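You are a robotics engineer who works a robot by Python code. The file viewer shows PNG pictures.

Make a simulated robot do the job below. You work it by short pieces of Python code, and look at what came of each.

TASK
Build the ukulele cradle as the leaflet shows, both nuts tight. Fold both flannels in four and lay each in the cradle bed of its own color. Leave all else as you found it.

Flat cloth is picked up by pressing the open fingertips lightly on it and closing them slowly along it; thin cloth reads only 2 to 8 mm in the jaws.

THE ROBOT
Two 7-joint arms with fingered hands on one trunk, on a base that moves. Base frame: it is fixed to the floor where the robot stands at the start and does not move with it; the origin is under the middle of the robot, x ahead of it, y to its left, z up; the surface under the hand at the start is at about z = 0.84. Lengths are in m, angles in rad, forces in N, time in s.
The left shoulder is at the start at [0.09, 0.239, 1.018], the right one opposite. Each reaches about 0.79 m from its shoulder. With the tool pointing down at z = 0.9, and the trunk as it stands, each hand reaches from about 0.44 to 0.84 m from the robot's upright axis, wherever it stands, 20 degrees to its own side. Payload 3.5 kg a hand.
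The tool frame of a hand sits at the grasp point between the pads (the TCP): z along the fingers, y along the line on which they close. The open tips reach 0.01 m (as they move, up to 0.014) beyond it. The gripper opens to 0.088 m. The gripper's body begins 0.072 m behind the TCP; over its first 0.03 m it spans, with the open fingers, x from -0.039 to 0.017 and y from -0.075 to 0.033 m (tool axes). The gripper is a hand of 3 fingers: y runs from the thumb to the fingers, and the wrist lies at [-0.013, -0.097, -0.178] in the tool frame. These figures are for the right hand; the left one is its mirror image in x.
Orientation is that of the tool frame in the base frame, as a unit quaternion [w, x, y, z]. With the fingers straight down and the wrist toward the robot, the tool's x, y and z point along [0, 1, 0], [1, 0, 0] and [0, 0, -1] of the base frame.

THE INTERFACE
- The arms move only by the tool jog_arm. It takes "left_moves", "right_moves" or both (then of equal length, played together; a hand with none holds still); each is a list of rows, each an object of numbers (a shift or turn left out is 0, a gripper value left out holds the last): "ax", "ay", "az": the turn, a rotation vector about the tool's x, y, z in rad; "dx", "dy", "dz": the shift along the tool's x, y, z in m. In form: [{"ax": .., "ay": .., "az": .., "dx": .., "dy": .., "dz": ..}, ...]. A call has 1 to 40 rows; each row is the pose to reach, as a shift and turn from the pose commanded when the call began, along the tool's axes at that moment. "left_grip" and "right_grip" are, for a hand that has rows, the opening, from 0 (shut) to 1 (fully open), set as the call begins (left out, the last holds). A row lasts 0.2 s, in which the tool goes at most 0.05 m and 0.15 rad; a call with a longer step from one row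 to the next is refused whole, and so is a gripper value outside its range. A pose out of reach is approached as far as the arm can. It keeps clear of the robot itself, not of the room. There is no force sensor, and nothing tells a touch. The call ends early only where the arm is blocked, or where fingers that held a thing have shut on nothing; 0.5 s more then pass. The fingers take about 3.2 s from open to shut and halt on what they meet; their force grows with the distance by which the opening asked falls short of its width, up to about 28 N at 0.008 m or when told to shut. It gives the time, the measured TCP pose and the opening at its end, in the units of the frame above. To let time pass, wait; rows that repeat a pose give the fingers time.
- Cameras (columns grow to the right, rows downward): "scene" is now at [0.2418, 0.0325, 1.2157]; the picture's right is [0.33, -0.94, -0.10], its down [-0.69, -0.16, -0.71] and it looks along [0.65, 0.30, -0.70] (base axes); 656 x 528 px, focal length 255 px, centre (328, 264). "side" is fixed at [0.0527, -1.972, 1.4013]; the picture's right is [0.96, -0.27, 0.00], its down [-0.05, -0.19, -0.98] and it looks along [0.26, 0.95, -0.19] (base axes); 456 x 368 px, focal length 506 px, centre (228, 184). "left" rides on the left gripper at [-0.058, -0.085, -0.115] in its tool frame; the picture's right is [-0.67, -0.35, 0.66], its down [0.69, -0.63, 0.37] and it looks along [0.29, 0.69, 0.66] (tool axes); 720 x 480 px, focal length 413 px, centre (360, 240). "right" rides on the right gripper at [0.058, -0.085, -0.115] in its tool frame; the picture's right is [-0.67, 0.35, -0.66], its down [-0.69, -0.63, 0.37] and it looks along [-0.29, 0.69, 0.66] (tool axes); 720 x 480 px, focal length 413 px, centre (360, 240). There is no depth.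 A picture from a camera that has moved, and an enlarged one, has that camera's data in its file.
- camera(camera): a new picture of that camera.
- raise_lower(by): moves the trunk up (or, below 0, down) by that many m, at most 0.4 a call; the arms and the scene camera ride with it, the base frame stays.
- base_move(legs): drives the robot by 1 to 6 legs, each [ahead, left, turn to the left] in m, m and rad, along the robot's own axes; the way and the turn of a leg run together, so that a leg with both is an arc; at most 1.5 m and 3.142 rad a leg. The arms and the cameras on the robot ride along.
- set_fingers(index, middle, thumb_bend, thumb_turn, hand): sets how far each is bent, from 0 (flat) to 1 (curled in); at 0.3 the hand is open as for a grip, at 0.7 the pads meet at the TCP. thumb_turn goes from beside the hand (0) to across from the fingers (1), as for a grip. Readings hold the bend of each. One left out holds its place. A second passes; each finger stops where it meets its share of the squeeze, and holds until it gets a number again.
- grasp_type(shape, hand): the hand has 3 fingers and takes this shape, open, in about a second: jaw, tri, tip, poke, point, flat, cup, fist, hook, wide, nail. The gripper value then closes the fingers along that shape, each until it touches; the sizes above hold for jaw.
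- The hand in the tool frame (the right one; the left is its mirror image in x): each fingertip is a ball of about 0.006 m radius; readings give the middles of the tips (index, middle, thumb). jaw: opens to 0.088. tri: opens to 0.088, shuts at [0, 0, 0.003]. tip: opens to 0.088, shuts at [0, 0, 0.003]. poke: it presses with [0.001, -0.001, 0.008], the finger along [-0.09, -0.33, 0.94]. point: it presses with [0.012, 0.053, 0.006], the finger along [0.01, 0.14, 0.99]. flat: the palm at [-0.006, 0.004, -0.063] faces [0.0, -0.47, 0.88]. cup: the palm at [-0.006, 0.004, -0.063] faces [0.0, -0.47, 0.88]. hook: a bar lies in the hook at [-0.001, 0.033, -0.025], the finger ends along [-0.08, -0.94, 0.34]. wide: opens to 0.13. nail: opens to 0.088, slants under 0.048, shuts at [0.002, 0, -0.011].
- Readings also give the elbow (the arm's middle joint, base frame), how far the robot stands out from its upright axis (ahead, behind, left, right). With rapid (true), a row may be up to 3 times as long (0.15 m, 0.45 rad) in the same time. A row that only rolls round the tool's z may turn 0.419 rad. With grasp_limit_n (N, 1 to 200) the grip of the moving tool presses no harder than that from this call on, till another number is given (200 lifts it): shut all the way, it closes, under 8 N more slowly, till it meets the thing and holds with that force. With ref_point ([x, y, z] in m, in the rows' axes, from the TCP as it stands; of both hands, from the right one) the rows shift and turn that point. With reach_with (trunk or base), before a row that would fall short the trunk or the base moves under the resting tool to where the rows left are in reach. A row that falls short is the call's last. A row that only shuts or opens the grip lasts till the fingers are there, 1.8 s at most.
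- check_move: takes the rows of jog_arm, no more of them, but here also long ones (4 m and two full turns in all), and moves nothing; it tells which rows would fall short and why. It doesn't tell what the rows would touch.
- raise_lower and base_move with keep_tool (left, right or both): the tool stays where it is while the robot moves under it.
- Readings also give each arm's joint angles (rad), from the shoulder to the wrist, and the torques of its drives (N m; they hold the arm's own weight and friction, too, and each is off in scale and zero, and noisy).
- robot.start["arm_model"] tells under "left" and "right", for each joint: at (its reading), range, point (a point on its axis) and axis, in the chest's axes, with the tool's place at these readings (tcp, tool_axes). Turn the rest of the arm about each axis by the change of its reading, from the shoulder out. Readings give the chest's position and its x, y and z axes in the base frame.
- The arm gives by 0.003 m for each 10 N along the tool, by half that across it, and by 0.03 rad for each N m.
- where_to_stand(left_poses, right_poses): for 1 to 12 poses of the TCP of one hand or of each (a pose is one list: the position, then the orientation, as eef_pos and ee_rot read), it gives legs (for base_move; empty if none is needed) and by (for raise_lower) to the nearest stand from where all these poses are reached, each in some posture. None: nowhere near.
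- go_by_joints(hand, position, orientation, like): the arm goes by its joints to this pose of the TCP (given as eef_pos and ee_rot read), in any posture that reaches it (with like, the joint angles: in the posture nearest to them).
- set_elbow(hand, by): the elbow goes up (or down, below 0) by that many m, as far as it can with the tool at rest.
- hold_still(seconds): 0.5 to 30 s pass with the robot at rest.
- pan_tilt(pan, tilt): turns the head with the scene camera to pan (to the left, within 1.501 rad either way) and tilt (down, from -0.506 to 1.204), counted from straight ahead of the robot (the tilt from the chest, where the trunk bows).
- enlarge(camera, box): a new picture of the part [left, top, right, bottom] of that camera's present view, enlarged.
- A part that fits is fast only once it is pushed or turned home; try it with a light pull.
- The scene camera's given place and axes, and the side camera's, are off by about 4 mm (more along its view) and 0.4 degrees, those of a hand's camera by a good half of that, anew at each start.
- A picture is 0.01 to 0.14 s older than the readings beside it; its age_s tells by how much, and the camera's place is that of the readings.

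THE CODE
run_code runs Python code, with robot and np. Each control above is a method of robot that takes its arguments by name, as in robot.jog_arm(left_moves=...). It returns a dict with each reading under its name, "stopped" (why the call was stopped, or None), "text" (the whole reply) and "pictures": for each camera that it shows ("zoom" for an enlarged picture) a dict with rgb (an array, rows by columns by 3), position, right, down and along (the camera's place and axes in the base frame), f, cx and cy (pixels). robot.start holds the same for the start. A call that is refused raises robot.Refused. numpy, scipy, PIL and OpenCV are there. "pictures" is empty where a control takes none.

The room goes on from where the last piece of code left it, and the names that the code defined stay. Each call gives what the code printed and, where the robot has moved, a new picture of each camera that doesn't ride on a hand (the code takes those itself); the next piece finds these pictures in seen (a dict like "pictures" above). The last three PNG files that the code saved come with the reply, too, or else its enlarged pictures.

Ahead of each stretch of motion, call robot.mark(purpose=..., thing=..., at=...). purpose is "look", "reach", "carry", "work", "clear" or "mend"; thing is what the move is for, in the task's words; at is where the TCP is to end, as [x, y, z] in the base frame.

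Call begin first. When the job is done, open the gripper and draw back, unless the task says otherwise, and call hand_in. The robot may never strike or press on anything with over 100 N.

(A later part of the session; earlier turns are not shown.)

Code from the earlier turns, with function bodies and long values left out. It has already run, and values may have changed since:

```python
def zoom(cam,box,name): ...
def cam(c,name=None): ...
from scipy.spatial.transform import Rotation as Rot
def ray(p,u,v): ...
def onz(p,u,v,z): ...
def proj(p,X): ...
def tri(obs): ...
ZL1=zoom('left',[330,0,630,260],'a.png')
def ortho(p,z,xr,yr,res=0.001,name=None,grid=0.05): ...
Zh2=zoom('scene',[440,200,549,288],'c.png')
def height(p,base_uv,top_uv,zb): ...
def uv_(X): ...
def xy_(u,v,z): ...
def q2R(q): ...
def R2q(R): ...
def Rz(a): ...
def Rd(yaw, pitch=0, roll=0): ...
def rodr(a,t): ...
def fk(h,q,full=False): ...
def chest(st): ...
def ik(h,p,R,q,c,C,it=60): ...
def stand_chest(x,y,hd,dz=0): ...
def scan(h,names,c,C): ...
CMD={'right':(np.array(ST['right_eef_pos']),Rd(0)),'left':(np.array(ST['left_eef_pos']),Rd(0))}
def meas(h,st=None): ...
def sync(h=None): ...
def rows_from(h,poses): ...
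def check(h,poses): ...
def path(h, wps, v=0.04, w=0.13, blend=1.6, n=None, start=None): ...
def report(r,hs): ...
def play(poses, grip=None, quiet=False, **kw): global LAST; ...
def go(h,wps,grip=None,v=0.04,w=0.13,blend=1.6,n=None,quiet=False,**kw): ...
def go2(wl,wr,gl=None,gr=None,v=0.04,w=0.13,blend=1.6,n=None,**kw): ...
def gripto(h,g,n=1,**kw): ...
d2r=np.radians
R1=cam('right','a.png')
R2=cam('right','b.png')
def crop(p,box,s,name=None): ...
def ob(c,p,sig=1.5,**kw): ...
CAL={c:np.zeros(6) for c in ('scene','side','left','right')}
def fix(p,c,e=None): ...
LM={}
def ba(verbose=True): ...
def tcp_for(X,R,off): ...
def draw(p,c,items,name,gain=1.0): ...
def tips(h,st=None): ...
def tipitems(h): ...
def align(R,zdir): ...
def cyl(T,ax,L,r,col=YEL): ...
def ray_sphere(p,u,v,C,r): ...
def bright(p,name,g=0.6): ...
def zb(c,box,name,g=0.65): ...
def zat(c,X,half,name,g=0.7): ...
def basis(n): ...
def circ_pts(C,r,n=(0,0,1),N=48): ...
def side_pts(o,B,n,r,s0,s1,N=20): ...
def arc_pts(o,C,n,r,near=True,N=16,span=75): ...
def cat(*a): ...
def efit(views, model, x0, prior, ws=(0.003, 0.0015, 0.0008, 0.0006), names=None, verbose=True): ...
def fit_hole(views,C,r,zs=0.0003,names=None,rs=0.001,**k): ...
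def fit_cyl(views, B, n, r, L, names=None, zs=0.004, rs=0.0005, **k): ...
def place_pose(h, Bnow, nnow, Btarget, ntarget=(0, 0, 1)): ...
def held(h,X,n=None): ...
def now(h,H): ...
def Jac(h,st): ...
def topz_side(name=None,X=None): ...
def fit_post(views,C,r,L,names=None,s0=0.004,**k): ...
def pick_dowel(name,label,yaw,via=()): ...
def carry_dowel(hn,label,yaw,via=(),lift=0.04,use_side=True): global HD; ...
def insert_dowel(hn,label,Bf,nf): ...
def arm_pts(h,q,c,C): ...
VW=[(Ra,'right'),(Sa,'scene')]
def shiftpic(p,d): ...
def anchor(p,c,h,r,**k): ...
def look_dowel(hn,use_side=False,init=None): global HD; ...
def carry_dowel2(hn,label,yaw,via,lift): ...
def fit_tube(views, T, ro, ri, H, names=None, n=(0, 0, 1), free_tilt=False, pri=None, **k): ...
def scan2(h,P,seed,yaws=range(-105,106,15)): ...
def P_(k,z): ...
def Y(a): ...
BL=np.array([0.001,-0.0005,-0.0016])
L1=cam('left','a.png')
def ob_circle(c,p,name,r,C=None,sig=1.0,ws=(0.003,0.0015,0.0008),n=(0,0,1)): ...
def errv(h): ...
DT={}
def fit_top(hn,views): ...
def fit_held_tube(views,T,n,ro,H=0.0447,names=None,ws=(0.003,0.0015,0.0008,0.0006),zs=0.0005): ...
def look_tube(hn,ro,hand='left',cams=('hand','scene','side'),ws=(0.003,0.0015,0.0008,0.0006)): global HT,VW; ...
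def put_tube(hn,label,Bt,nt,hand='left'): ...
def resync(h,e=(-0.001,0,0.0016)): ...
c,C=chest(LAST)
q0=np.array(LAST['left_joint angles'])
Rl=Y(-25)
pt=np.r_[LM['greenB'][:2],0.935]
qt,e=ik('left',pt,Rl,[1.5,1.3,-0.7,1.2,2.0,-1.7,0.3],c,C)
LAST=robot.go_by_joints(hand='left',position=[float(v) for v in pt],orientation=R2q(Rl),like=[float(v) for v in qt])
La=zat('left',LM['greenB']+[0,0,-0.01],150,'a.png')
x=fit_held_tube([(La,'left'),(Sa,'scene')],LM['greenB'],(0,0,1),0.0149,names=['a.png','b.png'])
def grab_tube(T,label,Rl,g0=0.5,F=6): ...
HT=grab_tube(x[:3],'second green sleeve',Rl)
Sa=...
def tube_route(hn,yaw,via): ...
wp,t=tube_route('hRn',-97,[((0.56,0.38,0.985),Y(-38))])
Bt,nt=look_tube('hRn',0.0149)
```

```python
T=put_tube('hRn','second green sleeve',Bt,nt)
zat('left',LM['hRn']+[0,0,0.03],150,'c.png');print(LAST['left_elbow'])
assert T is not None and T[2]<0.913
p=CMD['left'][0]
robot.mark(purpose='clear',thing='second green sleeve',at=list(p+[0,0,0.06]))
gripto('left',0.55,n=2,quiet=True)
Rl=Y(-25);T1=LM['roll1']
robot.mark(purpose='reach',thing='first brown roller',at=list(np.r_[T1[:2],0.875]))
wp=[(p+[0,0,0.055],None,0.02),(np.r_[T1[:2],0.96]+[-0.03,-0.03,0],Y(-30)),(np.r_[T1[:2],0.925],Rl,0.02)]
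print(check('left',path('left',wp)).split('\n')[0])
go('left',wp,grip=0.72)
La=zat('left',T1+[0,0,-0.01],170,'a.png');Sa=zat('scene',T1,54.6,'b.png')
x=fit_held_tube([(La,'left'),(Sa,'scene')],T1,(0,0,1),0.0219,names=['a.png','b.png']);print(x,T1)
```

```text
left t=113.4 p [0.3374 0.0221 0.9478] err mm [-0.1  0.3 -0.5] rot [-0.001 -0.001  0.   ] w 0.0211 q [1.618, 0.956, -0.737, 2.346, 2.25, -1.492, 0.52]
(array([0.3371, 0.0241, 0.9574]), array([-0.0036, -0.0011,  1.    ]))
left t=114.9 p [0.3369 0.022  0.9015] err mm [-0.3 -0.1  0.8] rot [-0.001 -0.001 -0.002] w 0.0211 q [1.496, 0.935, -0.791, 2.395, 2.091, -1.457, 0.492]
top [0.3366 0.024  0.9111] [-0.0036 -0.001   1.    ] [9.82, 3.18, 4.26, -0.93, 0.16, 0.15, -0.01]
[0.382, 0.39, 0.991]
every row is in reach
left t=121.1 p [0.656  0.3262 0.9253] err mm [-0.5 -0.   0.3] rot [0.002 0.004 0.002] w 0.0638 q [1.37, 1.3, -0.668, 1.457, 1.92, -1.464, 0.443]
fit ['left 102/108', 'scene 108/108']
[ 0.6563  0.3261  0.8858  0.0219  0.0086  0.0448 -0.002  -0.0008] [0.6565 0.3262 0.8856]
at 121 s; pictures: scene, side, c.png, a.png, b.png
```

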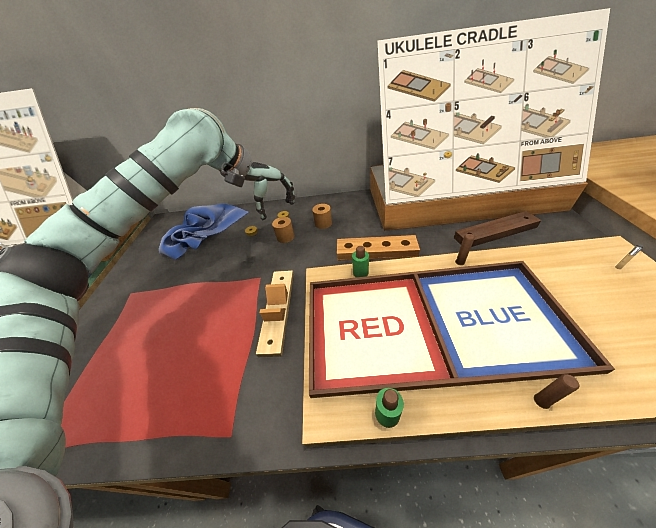

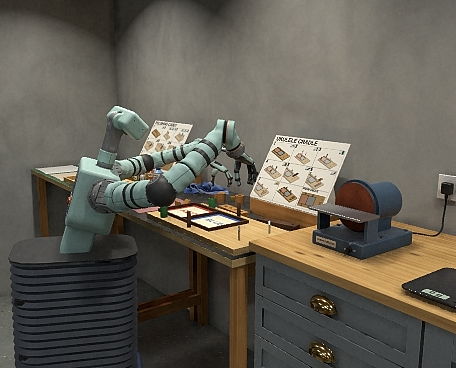

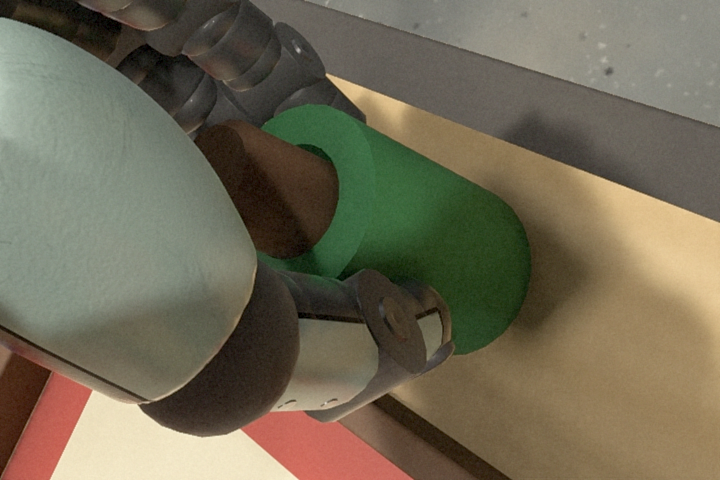

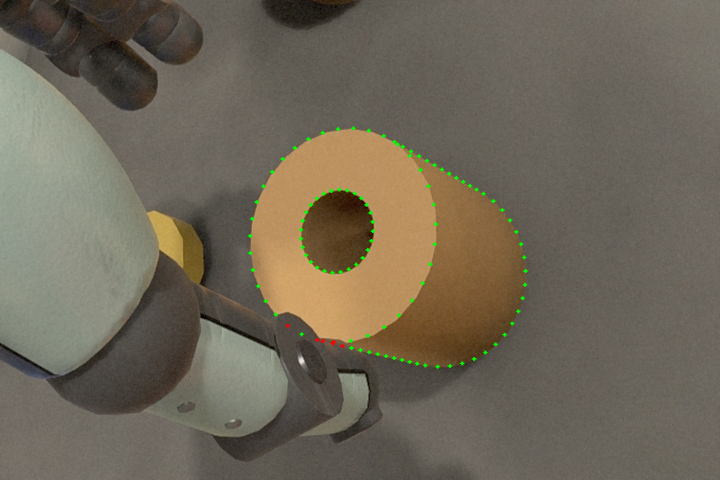

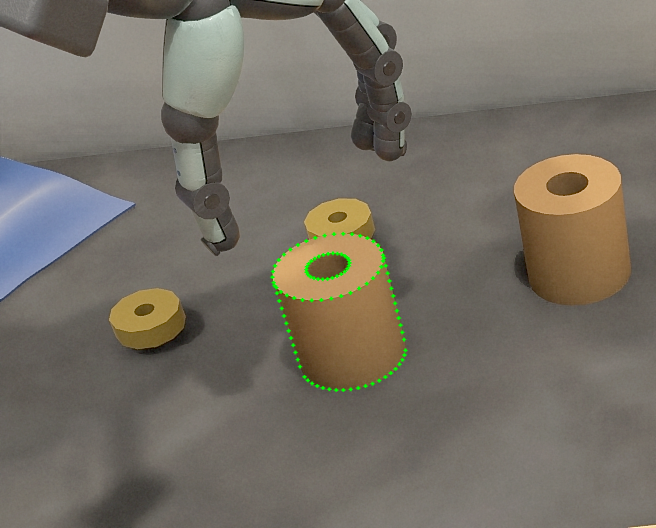

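```python
HT=grab_tube(x[:3],'first brown roller',Rl,g0=0.68,F=7)
BL=np.array([0.0003,0,0.0005])
wp,t=tube_route('hBn',-72,[((0.62,0.26,0.99),Y(-35))])
robot.mark(purpose='carry',thing='first brown roller',at=list(t-[0,0,0.067]))
go('left',wp);print(LAST['left_elbow'])
Bt,nt=look_tube('hBn',0.0219)
```

```text
left t=122.3 p [0.6558 0.3259 0.8748] err mm [ 0.1 -0.2  0.1] rot [0.002 0.004 0.002] w 0.0605 q [1.258, 1.283, -0.667, 1.491, 1.831, -1.344, 0.403]
left t=124.1 p [0.6557 0.326  0.875 ] err mm [-0.  -0.1  0.3] rot [0.002 0.004 0.002] w 0.0365 q [1.258, 1.283, -0.667, 1.491, 1.831, -1.344, 0.403]
[[-0.0048, 0.0222, 0.0027], [0.0083, 0.0212, 0.0032], [0.0006, -0.0283, 0.0023]]
-72 20 every row is in reach
[ 1.7703  0.4264 -1.047   1.8951  1.6519 -1.4975  1.0134] 6.798863723021696e-06 [0.429  0.2238 1.0086]
left t=129.2 p [ 0.4058 -0.1485  0.968 ] err mm [ 0.1 -0.   0. ] rot [ 0.    -0.002  0.005] w 0.0358 q [1.939, 0.468, -0.984, 1.848, 1.848, -1.546, 1.033]
[0.426, 0.221, 1.067]
fit ['left 42/54']
anchor left [-0.5748  1.5236]
fit ['scene 45/54']
anchor scene [0.2855 0.0071]
fit ['side 36/40']
anchor side [-0.4348 -0.    ]
fit ['left 50/108', 'scene 30/108', 'side 80/108']
pred [ 0.4063 -0.1488  0.9788] [-0.0029  0.0041  1.    ] fit [ 0.4056 -0.1481  0.9787] [0.0005 0.0037 1.    ] bottom-dowel top [-0.0003  0.0005  0.006 ]
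at 129 s; pictures: scene, side, a.png, b.png, c.png
```

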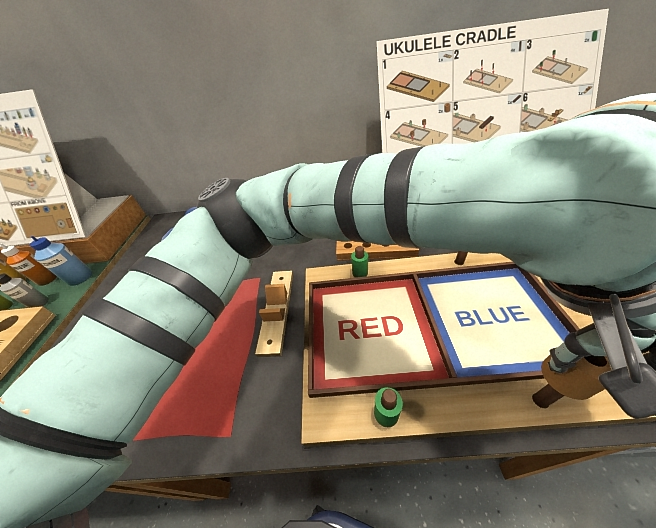

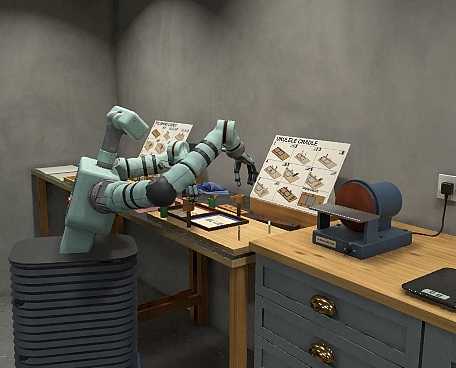

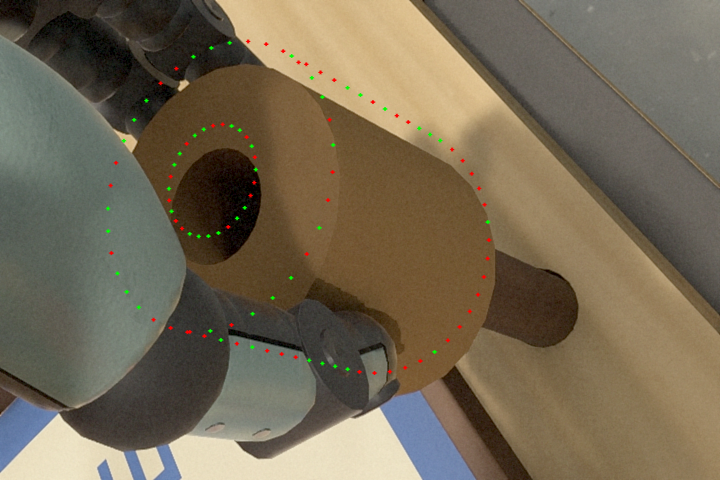

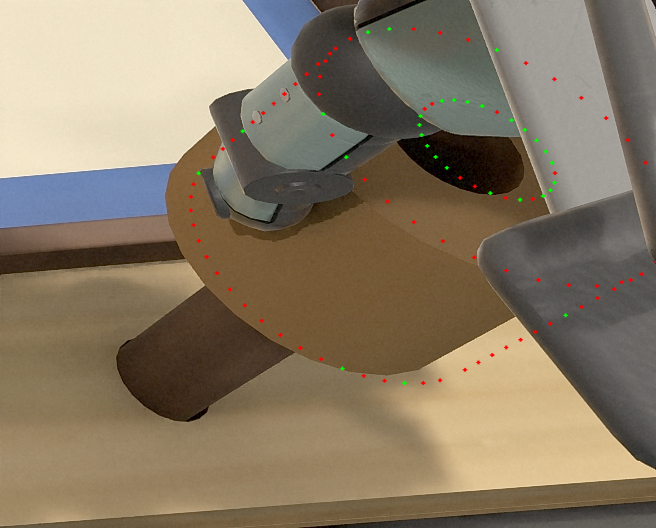

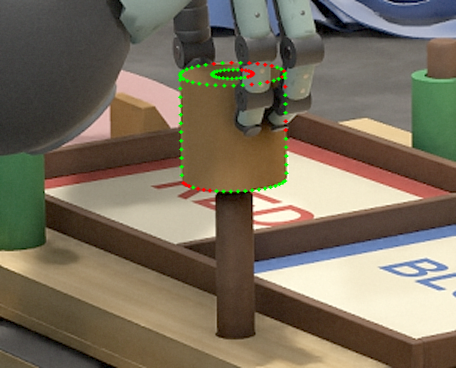

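```python
import io,contextlib,re
def score_fit(f,*a,**k):
    s=io.StringIO()
    with contextlib.redirect_stdout(s): x=f(*a,**k)
    m=re.findall(r'(\d+)/(\d+)',s.getvalue());return sum(int(a) for a,b in m),x,s.getvalue().strip()
def refit_tube(hn,ro,hand='left'):
    global HT
    T,n=now(hand,HT);R=meas(hand)[1];best=None
    for o in ([0,0],[0,-0.003],[0,0.003],[0.003,0],[-0.003,0]):
        r=score_fit(fit_held_tube,VW,T+R@[o[0],o[1],0],n,ro)
        if best is None or r[0]>best[0]: best=r
    x=best[1];x=fit_held_tube(VW,x[:3],[x[6],x[7],1],ro,names=['a.png','b.png','c.png'],ws=(0.001,0.0006));n2=np.array([x[6],x[7],1]);n2/=np.linalg.norm(n2)
    Bt=x[:3]-n2*x[5];print('fit',x[:3],n2,'bottom-dowel top',Bt-DT[hn]);HT=held(hand,x[:3],n2);print(HT);return Bt,n2
Bt,nt=refit_tube('hBn',0.0219)
```

```text
fit ['left 90/108', 'scene 72/108', 'side 77/108']
fit [ 0.4062 -0.1444  0.9779] [-0.0013  0.0029  1.    ] bottom-dowel top [0.0003 0.0043 0.0051]
(array([ 0.0017, -0.0037, -0.0099]), array([ 0.0016, -0.0028, -1.    ]))
at 129 s; pictures: a.png, b.png, c.png
```

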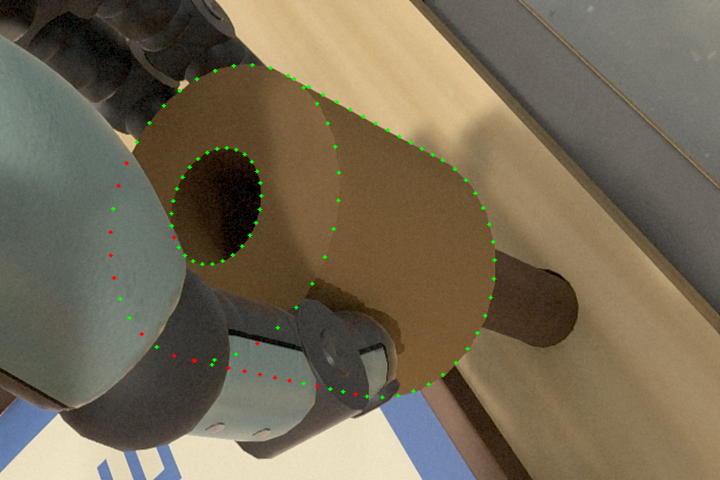

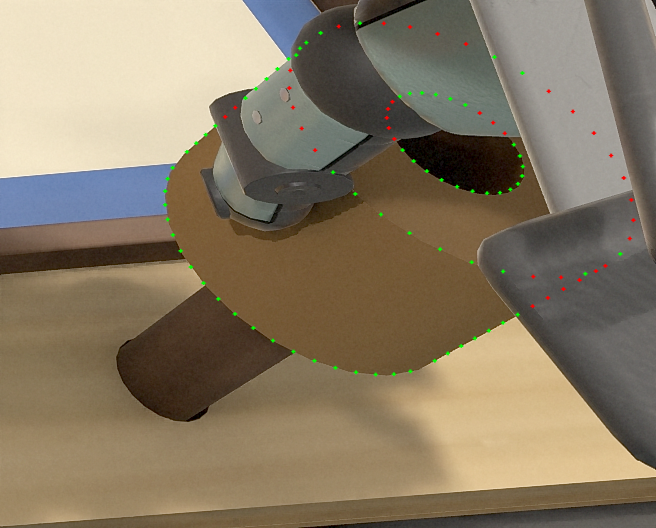

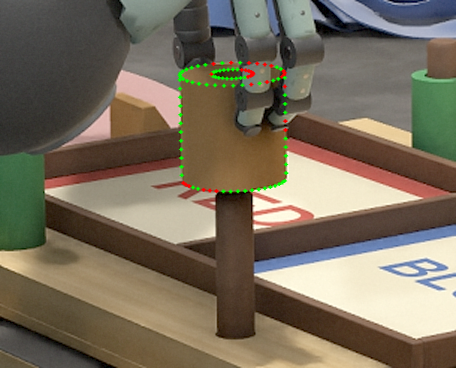

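```python
T=put_tube('hBn','first brown roller',Bt,nt)
zat('side',LM['hBn']+[0,0,0.03],25,'c.png');print(LAST['left_elbow'])
assert T is not None and T[2]<0.913
p=CMD['left'][0]
robot.mark(purpose='clear',thing='first brown roller',at=list(p+[0,0,0.06]))
gripto('left',0.72,n=2,quiet=True)
Rl=Y(-10);T1=LM['roll2']
robot.mark(purpose='reach',thing='second brown roller',at=list(np.r_[T1[:2],0.875]))
wp=[(p+[0,0,0.06],None,0.02),((0.62,0.16,0.975),Y(-25)),(np.r_[T1[:2],0.95]+[-0.01,-0.005,0],Rl),(np.r_[T1[:2],0.925],Rl,0.02)]
txt=check('left',path('left',wp)+[(np.r_[T1[:2],0.87],Rl)]).split('\n')[0];print(txt);assert txt.startswith('every')
go('left',wp,grip=0.72)
La=zat('left',T1+[0,0,-0.01],170,'a.png');Sa=zat('scene',T1,54.6,'b.png')
x=fit_held_tube([(La,'left'),(Sa,'scene')],T1,(0,0,1),0.0219,names=['a.png','b.png']);print(x,T1)
```

```text
left t=130.7 p [ 0.4054 -0.1524  0.9514] err mm [ 0.1  0.3 -0.3] rot [ 0.001 -0.003 -0.001] w 0.0358 q [1.901, 0.443, -0.991, 1.854, 1.803, -1.545, 1.031]
(array([ 0.4058, -0.1484,  0.9613]), array([-0.0007, -0.0011,  1.    ]))
left t=132.3 p [ 0.4041 -0.1519  0.9013] err mm [-0.4  0.3  0.4] rot [-0.001 -0.001 -0.003] w 0.0358 q [1.798, 0.428, -1.054, 1.899, 1.663, -1.492, 1.026]
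top [ 0.4046 -0.1478  0.9112] [0.001  0.0012 1.    ] [11.3, 3.2, 5.29, -0.05, 0.12, 0.05, 0.01]
[0.428, 0.222, 1.017]
every row is in reach
left t=138.7 p [0.7279 0.2525 0.9252] err mm [-0.2  0.6  0.2] rot [ 0.     0.003 -0.002] w 0.0624 q [1.634, 1.028, -0.894, 1.227, 1.665, -1.47, 0.796]
fit ['left 90/108', 'scene 102/108']
[ 0.7275  0.2518  0.886   0.0218  0.0085  0.0447  0.0015 -0.0085] [0.7281 0.2519 0.8857]
at 139 s; pictures: scene, side, c.png, a.png, b.png
```

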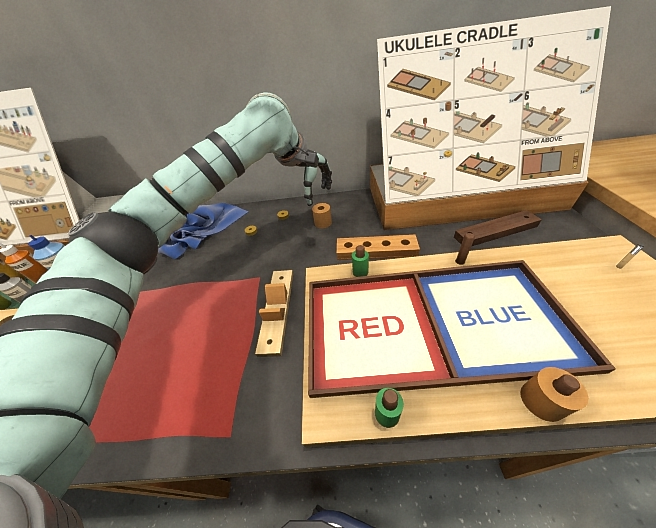

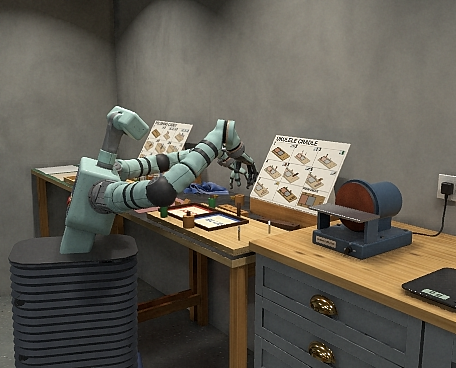

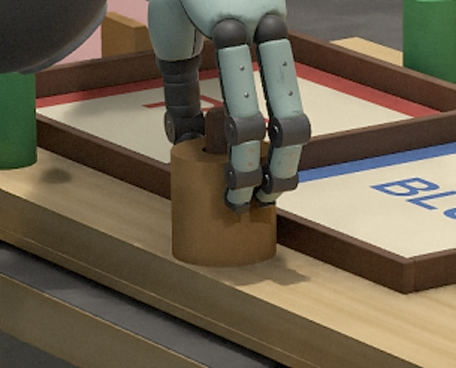

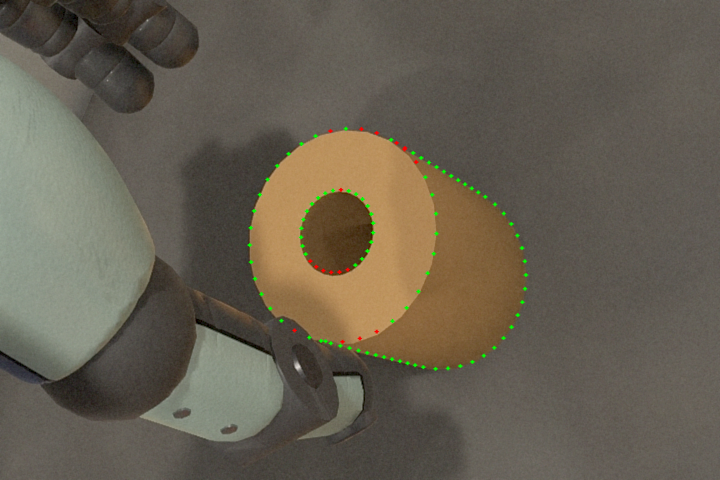

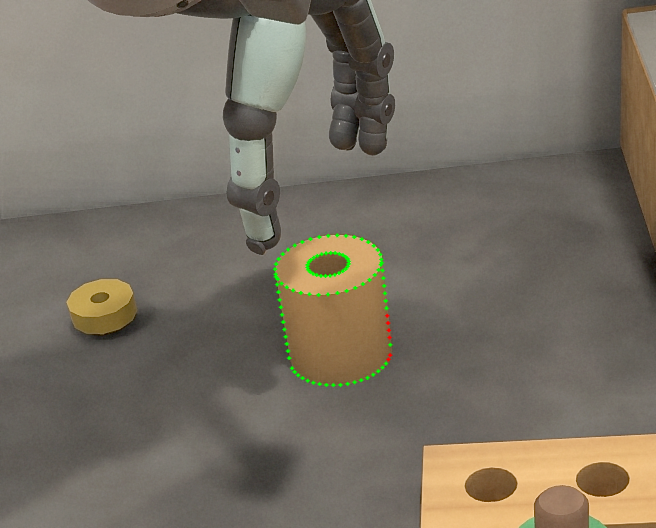

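```python
HT=grab_tube(x[:3],'second brown roller',Rl,g0=0.68,F=7)
HT=(HT[0]+[0.0005,-0.003,0],HT[1])
wp,t=tube_route('hBf',-48,[((0.66,0.19,0.985),Y(-20)),((0.62,0.06,0.985),Y(-38))])
robot.mark(purpose='carry',thing='second brown roller',at=list(t-[0,0,0.067]))
go('left',wp);print(LAST['left_elbow'])
Bt,nt=look_tube('hBf',0.0219)
```

```text
left t=140.1 p [0.7262 0.2505 0.8746] err mm [-0.5 -0.4 -0.2] rot [ 0.     0.003 -0.002] w 0.0588 q [1.536, 1.019, -0.902, 1.272, 1.576, -1.367, 0.798]
left t=141.6 p [0.7264 0.2508 0.8748] err mm [-0.3 -0.1  0. ] rot [ 0.     0.003 -0.002] w 0.0367 q [1.536, 1.019, -0.902, 1.271, 1.578, -1.367, 0.798]
[[-0.0049, 0.0237, 0.0025], [0.0089, 0.0242, 0.0029], [0.0005, -0.0264, 0.0023]]
-48 15 every row is in reach
[ 1.7365  0.5227 -0.9669  1.3235  1.6366 -1.4296  0.7072] 7.623716169176679e-06 [0.429  0.255  1.0075]
left t=144.9 p [ 0.6296 -0.065   0.9677] err mm [-0.1 -1.3  0.1] rot [ 0.003 -0.001  0.003] w 0.0348 q [1.874, 0.536, -0.932, 1.269, 1.777, -1.552, 0.742]
[0.427, 0.247, 1.052]
fit ['left 47/54']
anchor left [-0.9043  0.3617]
fit ['scene 53/54']
anchor scene [-0.4902 -0.0347]
fit ['side 40/40']
anchor side [-0.2658  0.    ]
fit ['left 93/108', 'scene 99/108', 'side 93/108']
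pred [ 0.6294 -0.0624  0.9789] [-0.0032 -0.0007  1.    ] fit [ 0.63   -0.0622  0.9771] [0.0184 0.0049 0.9998] bottom-dowel top [-0.0001 -0.0013  0.0044]
at 145 s; pictures: scene, side, a.png, b.png, c.png
```

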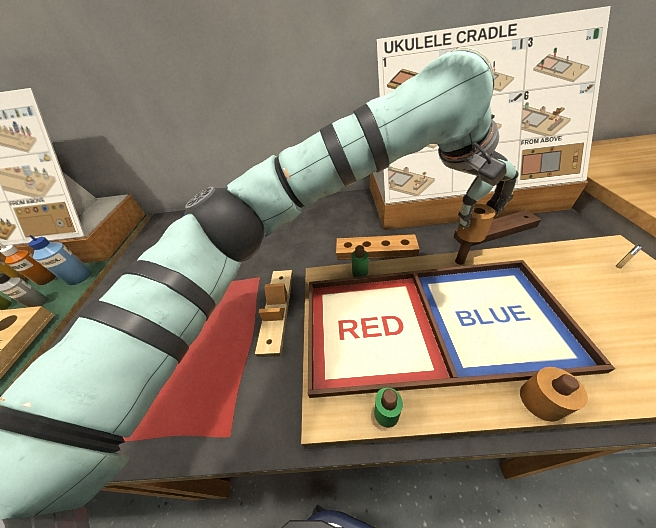

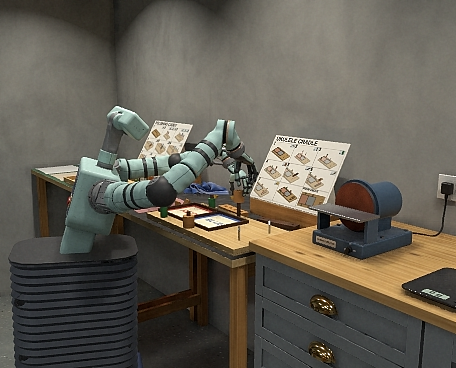

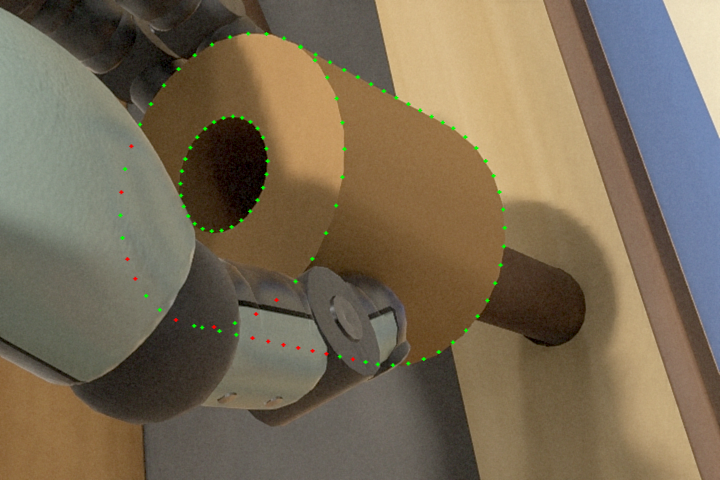

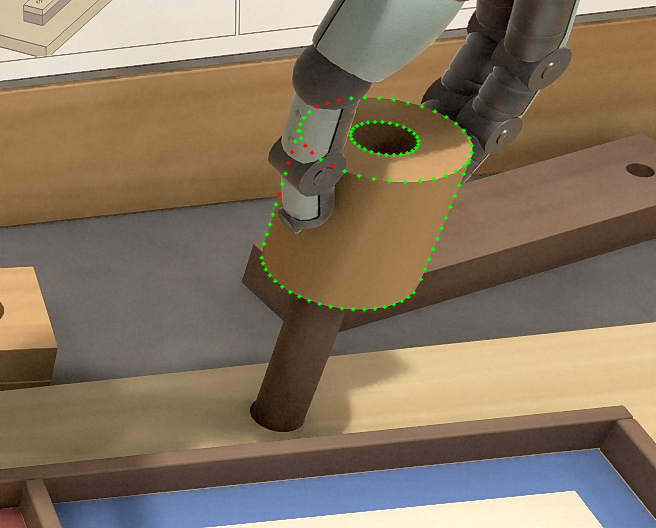

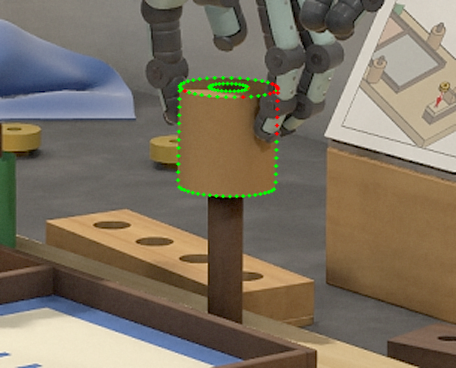

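```python
T=put_tube('hBf','second brown roller',Bt,nt)
zat('side',LM['hBf']+[0,0,0.03],25,'c.png');print(LAST['left_elbow'])
assert T is not None and T[2]<0.913
p=CMD['left'][0]
robot.mark(purpose='clear',thing='second brown roller',at=[0.5,0.3,1.0])
gripto('left',0.70,n=2,quiet=True)
go('left',[(p+[0,0,0.06],None,0.02),((0.50,0.33,1.0),Y(-40))])
Zs=zb('scene',[440,195,549,283],'a.png');Zn=zb('scene',[220,265,330,360],'b.png')
```

```text
left t=146.2 p [ 0.6285 -0.0631  0.9485] err mm [-0.7 -0.7  0.4] rot [0.005 0.003 0.004] w 0.0348 q [1.834, 0.545, -0.944, 1.318, 1.726, -1.52, 0.749]
(array([ 0.6287, -0.0604,  0.9579]), array([ 0.0042, -0.0027,  1.    ]))
left t=148.4 p [ 0.6292 -0.0621  0.9015] err mm [ 0.2 -0.3  0.3] rot [0.005 0.003 0.004] w 0.035 q [1.744, 0.539, -0.969, 1.358, 1.63, -1.445, 0.735]
top [ 0.6294 -0.0594  0.9109] [ 0.0042 -0.0027  1.    ] [13.46, 4.54, 5.44, -0.12, -0.12, 0.06, -0.08]
[0.427, 0.259, 1.012]
left t=153.4 p [0.5004 0.3302 1.0001] err mm [0.4 0.2 0.1] rot [-0.001  0.002 -0.004] w 0.0619 q [1.18, 1.861, -0.506, 1.906, 2.452, -1.361, 0.202]
at 153 s; pictures: scene, side, c.png, a.png, b.png
```

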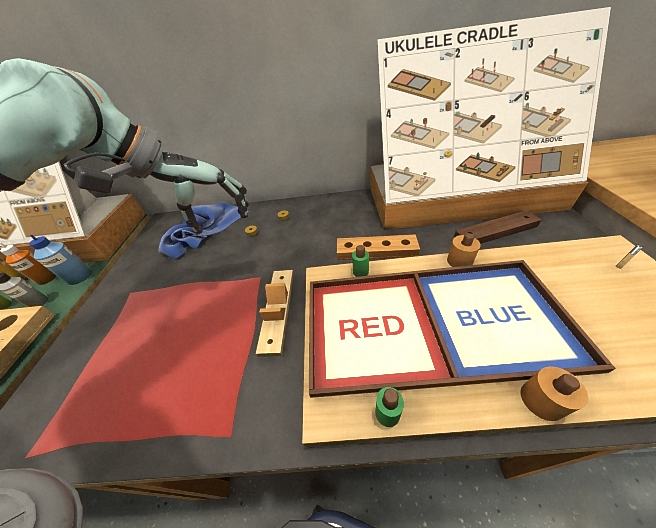

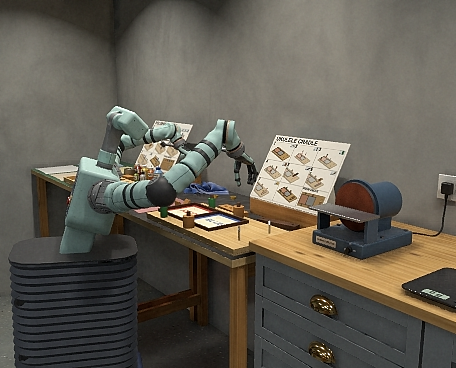

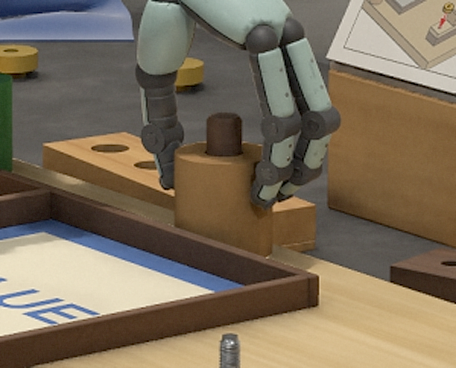

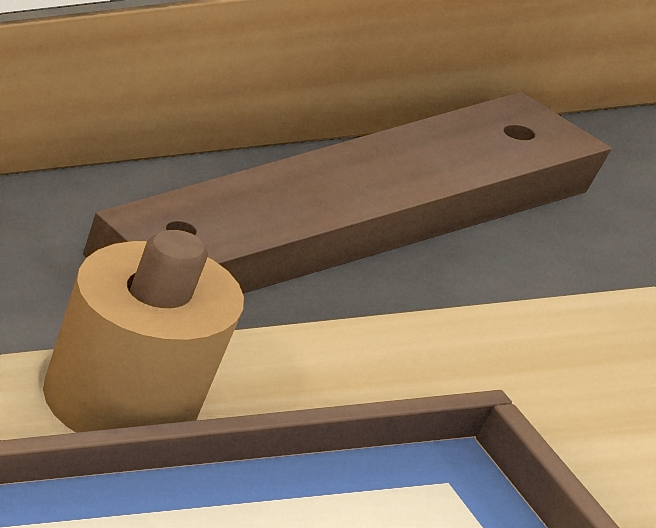

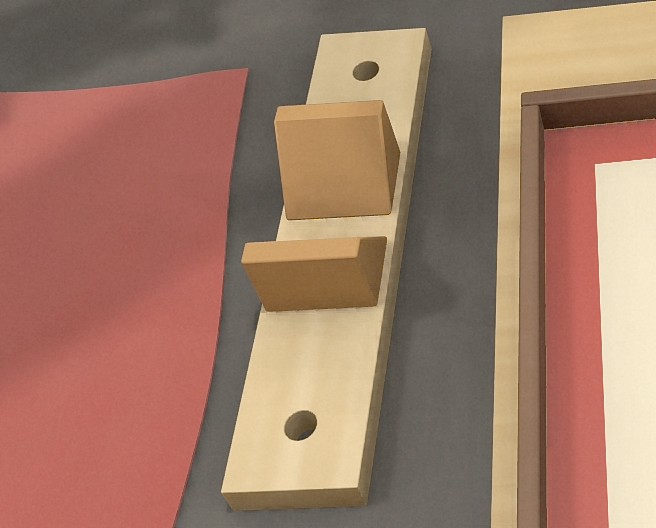

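```python
ZT=0.8408
q=fix(Zs,'scene')
for uv in [(0,173),(250,147),(600,109),(655,103)]: print('leaflet base',uv_(onz(q,*uv,ZT)))
for uv in [(0,24),(150,8)]:
    o,d=ray(q,*uv);print(uv_(o),uv_(d))
def bar_model(x,o,L,W,H,rh,hole_d=0.14,top_only=False):
    # x: centre of top face (3), yaw, roll (about long axis), pitch
    R=Rz(x[3])@Rot.from_rotvec([x[4],x[5],0]).as_matrix();C=x[:3];ex,ey,ez=R.T;items=[]
    def seg(a,b,N): 
        t=np.linspace(0.06,0.94,N)[:,None];return a+(b-a)*t,np.tile((b-a)/np.linalg.norm(b-a),(N,1))
    cs=[C+sx*L/2*ex+sy*W/2*ey for sx,sy in((-1,-1),(1,-1),(1,1),(-1,1))]
    for i in range(4): items.append(seg(cs[i],cs[(i+1)%4],24 if i%2==0 else 8))
    for s in(-1,1): items.append(circ_pts(C+s*hole_d/2*ex,rh,ez,20))
    sy=np.sign((o-C)@ey);sx=np.sign((o-C)@ex)
    if not top_only:
        items.append(seg(C+sy*W/2*ey-L/2*ex-H*ez,C+sy*W/2*ey+L/2*ex-H*ez,24))
        items.append(seg(C+sx*L/2*ex-W/2*ey-H*ez,C+sx*L/2*ex+W/2*ey-H*ez,8))
    return cat(*items)
cS=(LM['sp1']+LM['sp2'])/2
xs=efit([(Zh2,'scene'),(R1,'right'),(R2,'right')],lambda x,o,i:bar_model(x,o,*x[6:10]),[*cS,d2r(-54.5),0,0,0.18,0.04,0.019,0.0047],[.003,.003,.002,.03,1e-4,1e-4,.004,.003,.002,.001],names=['a.png',None,None]);print(xs,np.degrees(xs[3]))
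qn=fix(Zn,'scene');h1=onz(qn,366,70,0.8522);h2=onz(qn,301,425,0.8522);cN=(h1+h2)/2;print(h1,h2,np.linalg.norm(h1-h2))
xn=efit([(Zn,'scene'),(ZL1,'left'),(L1,'left')],lambda x,o,i:bar_model(x,o,*x[6:10]),[*cN,np.arctan2(*(h1-h2)[1::-1]),0,0,0.18,0.04,0.011,0.0047],[.003,.003,.002,.03,1e-4,1e-4,.004,.003,.002,.001],names=['b.png','c.png',None]);print(xn,np.degrees(xn[3]))
cst=(LM['studf']+LM['studn'])/2;print(cst,np.degrees(np.arctan2(*(LM['studf']-LM['studn'])[1::-1])))
for yy in (111.5,-68.5):
    wp=[(np.r_[cS[:2],0.93],Y(35.5)),(np.r_[cS[:2],0.853],Y(35.5)),(np.r_[cS[:2],0.94],Y(35.5)),(np.r_[cst[:2],0.95],Y(yy)),(np.r_[cst[:2],0.875],Y(yy))]
    ps=path('right',wp,v=0.05,w=0.15);print(yy,len(ps),check('right',ps).split('\n')[0])
    qq=LAST['right_joint angles'];cc=chest(LAST)
    for p_,R_ in ps: qq,e=ik('right',p_,R_,qq,*cc)
    print(qq,e,arm_pts('right',qq,*cc)[3])
```

```text
leaflet base [ 0.7154 -0.307   0.8408]
leaflet base [ 0.7147 -0.4034  0.8408]
leaflet base [ 0.7148 -0.5365  0.8408]
leaflet base [ 0.7149 -0.5572  0.8408]
[ 0.2307 -0.0598  1.2227] [ 0.7783 -0.3748 -0.5038]
[ 0.2307 -0.0598  1.2227] [ 0.7515 -0.4451 -0.487 ]
fit ['scene 128/136', 'right 78/136', 'right 85/136']
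[ 0.7691 -0.1395  0.8598 -0.9533  0.     -0.      0.18    0.0399  0.0192  0.0043] -54.62131848393362
[0.5211 0.2664 0.8522] [0.3881 0.2216 0.8522] 0.1403465661845987
fit ['scene 128/136', 'left 29/136', 'left 45/136']
[ 0.4544  0.2441  0.852   0.3238  0.     -0.      0.1801  0.0399  0.0112  0.0048] 18.55117544239833
[ 0.6071 -0.3316  0.916 ] 21.5310872315389
111.5 22 right hand would fall short: row 19, 20, 21 (row 19: joint 5 at its end (1 is at the shoulder); short by 0.01 m and 0.052 rad; another posture of the arm reaches the last pose; with reach_with the robot looks for a place from which the rows are in reach)
[ 1.4098  0.8906 -0.3252  0.8272  2.8323 -2.8323 -0.3939] 0.006085937721546853 [ 0.3794 -0.3926  0.9732]
-68.5 26 every row is in reach
[ 1.6931  1.2296 -1.2534  1.6838  1.9258 -2.2947  2.8004] 1.2526673433994926e-06 [ 0.3468 -0.4389  1.0571]
at 153 s; pictures: scene, side, a.png, b.png, c.png
```

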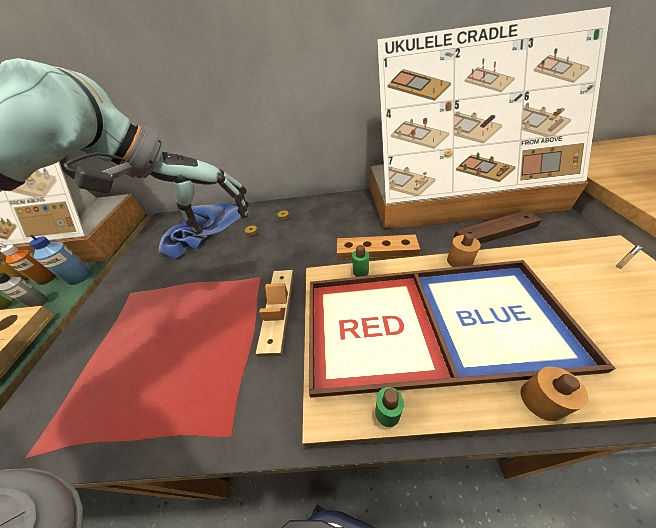

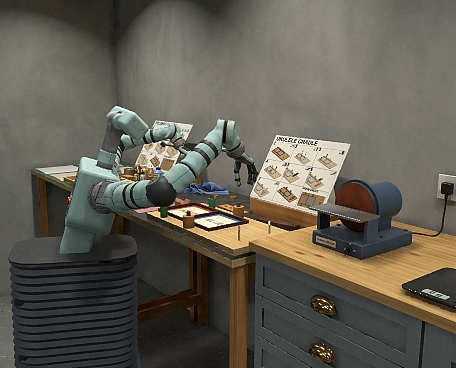

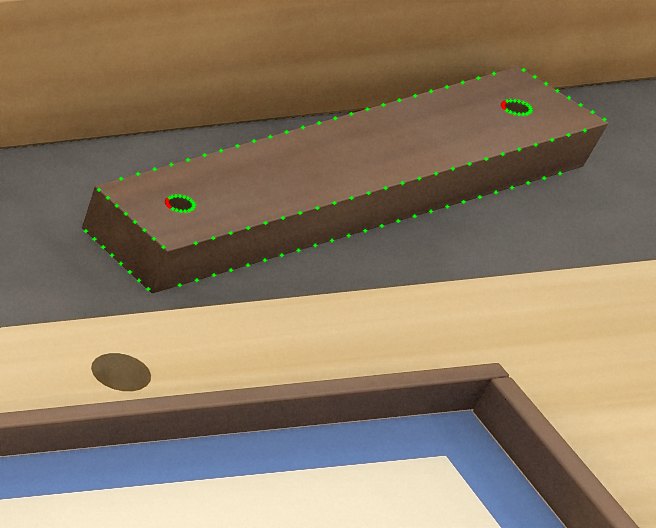

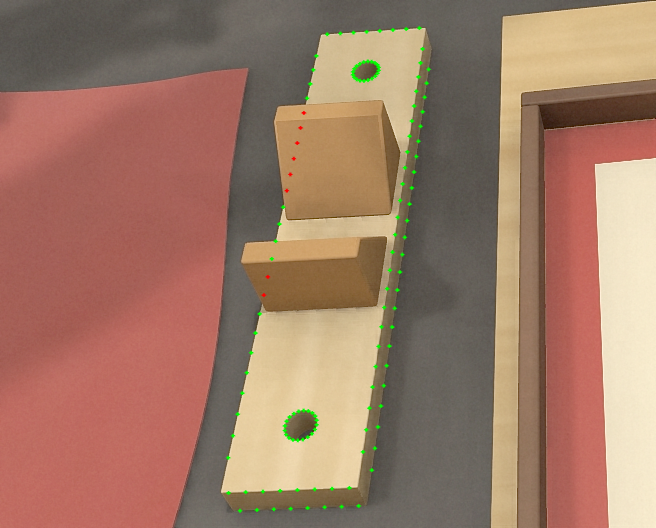

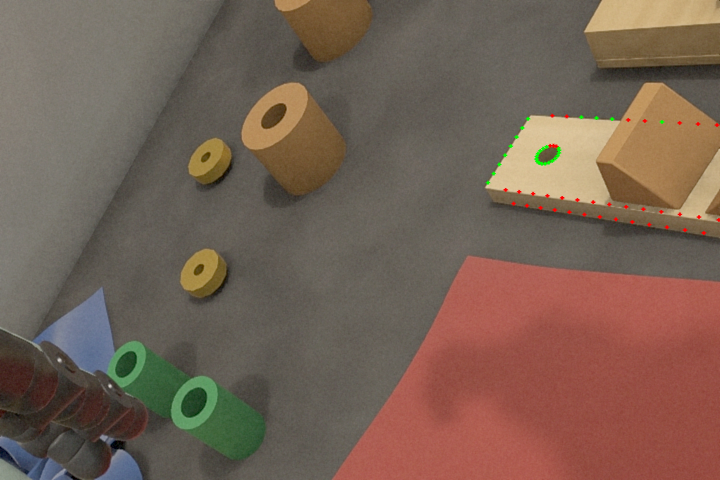

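```python
robot.mark(purpose='look',thing='studs and spacer',at=list(CMD['right'][0]))
LAST=robot.pan_tilt(pan=-0.40,tilt=0.50)
Sf=zat('scene',LM['studf']-[0,0,0.02],54.6,'a.png');Sn=zat('scene',LM['studn']-[0,0,0.02],54.6,'b.png');SP=cam('scene')
yawS=np.degrees(xs[3])+90;Rs=Y(yawS)
gS=tcp_for(np.r_[xs[:2],0.8515],Rs,[-0.002,0.0165,0.003])
robot.mark(purpose='reach',thing='dark spacer bar',at=list(gS))
wp=[(gS+[-0.03,-0.03,0.11],Rs),(gS+[-0.006,-0.004,0.065],Rs,0.02)]
go('right',wp,grip=0.91);print(LAST['right_fingertips'])
Ra=cam('right','c.png')
```

```text
right t=157.8 p [ 0.7479 -0.1506  0.9236] err mm [-0.6  0.8  4.1] rot [ 0.004 -0.002 -0.007] w 0.0775 q [1.679, 0.717, -0.714, 0.93, 1.717, -1.515, 0.309]
[[0.0052, 0.0461, 0.0026], [-0.0096, 0.0446, 0.0027], [0.0003, -0.0468, 0.0018]]
at 158 s; pictures: scene, side, a.png, b.png, c.png
```

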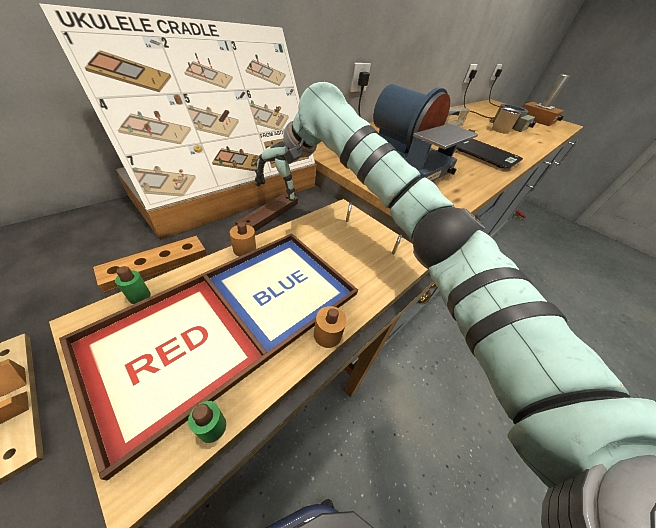

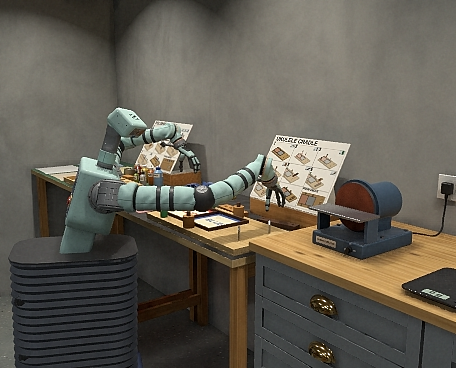

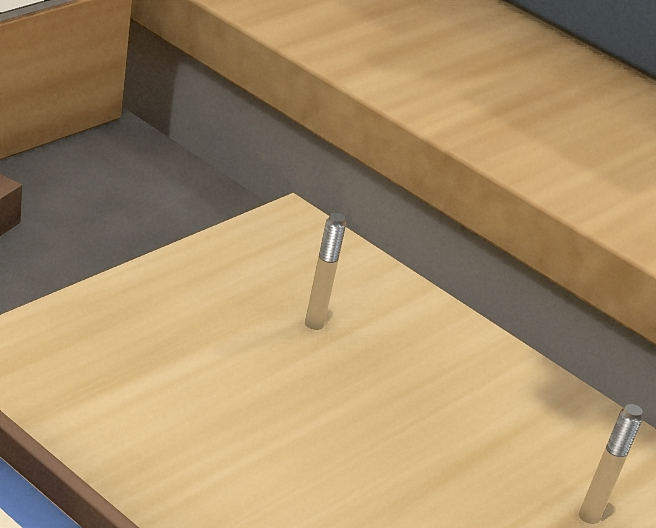

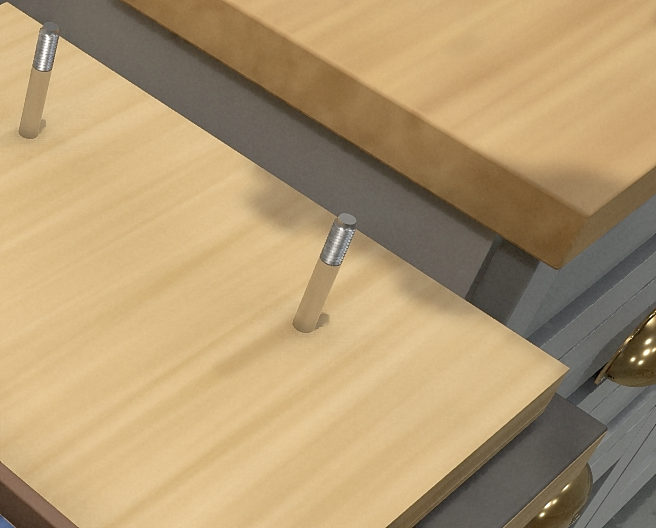

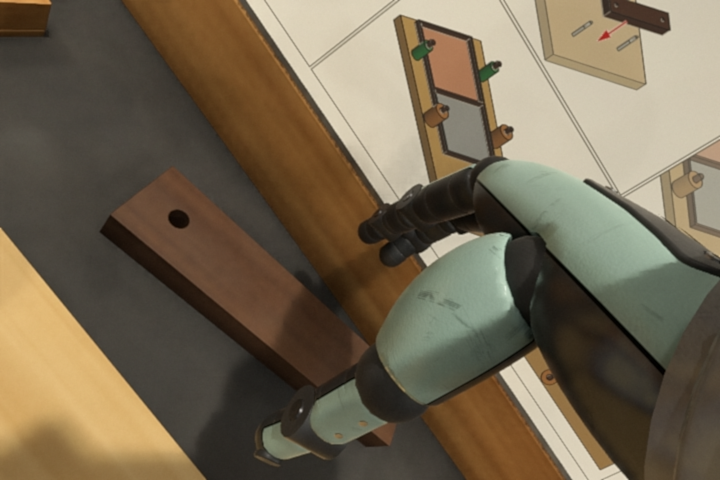

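```python
ob('scene',Sf,1.5,studf=(337,216.5),studn=(632,409),c3=(295,194));ob('scene',Sn,1.5,studn=(346,219),studf=(51,26),c3=(8,2))
ob_circle('right',Ra,'sp1',0.0048,sig=0.5)
old={k:v.copy() for k,v in LM.items()};ba(False)
for k in ('studf','studn','c3','sp1','sp2','hBf','hRn','nut1'): print(k,LM[k],(LM[k]-old[k])*1000)
print(CAL['scene']*1000,CAL['right']*1000,np.linalg.norm(LM['studf']-LM['studn']))
SPD=(0.18,0.04,0.0192,0.0048)
xs2=efit([(Ra,'right'),(Zh2,'scene')],lambda x,o,i:bar_model(x,o,*SPD),xs[:6],[.003,.003,.0005,.03,1e-4,1e-4],names=['a.png',None]);print(xs2,np.degrees(xs2[3]))
q=fix(Ra,'right');print('base edge',[uv_(onz(q,*uv,ZT)) for uv in [(125,2),(300,245),(465,478)]])
gS=tcp_for(np.r_[xs2[:2],0.8512],Rs,[-0.003,0.0155,0.003])-errv('right')
go('right',[(gS+[0,0,0.035],Rs,0.02),(gS,Rs,0.012)])
print(LAST['right_joint torques'])
Rb=cam('right','b.png');zat('side',np.r_[xs2[:2],0.88],28,'c.png')
```

```text
fit ['right 48/48']
sp1 right [-0.0586  0.4128 -0.    ] 0.004587165753626582
studf [ 0.6723 -0.306   0.9167] [ 0.1655 -0.0277  0.7278]
studn [ 0.5423 -0.3571  0.9167] [0.1443 0.1978 0.6846]
c3 [ 0.7658 -0.3391  0.8669] [ 0.0568 -0.2816  0.3664]
sp1 [ 0.7284 -0.0821  0.8603] [-0.2642 -0.0084  0.4632]
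sp2 [ 0.8099 -0.1964  0.8603] [-0.1698 -0.0512  0.4501]
hBf [ 0.6289 -0.0604  0.8669] [-0.1132 -0.1129  0.3654]
hRn [0.3369 0.0243 0.8669] [-0.0407 -0.2234  0.3621]
nut1 [0.6512 0.4185 0.8543] [-0.2326 -0.1368 -0.2008]
[  0.1307  -1.2567 -11.7095   1.3918   3.1489  -2.01  ] [-0.1696 -0.7863 -0.6838 -1.4405 -0.6569 -4.5816] 0.13970318050899105
fit ['right 86/136', 'scene 136/136']
[ 0.769  -0.1393  0.8601 -0.954   0.     -0.    ] -54.66130181799892
base edge [array([ 0.7159, -0.213 ,  0.8408]), array([ 0.7162, -0.3869,  0.8408]), array([ 0.7145, -0.581 ,  0.8408])]
right t=160.1 p [ 0.7546 -0.1463  0.8551] err mm [-0.6  0.4  5. ] rot [ 0.002 -0.001  0.002] w 0.0775 q [1.576, 0.667, -0.719, 0.906, 1.628, -1.377, 0.216]
[13.15, 4.4, 3.71, 1.96, 0.15, 0.19, 0.02]
at 160 s; pictures: scene, side, a.png, b.png, c.png
```

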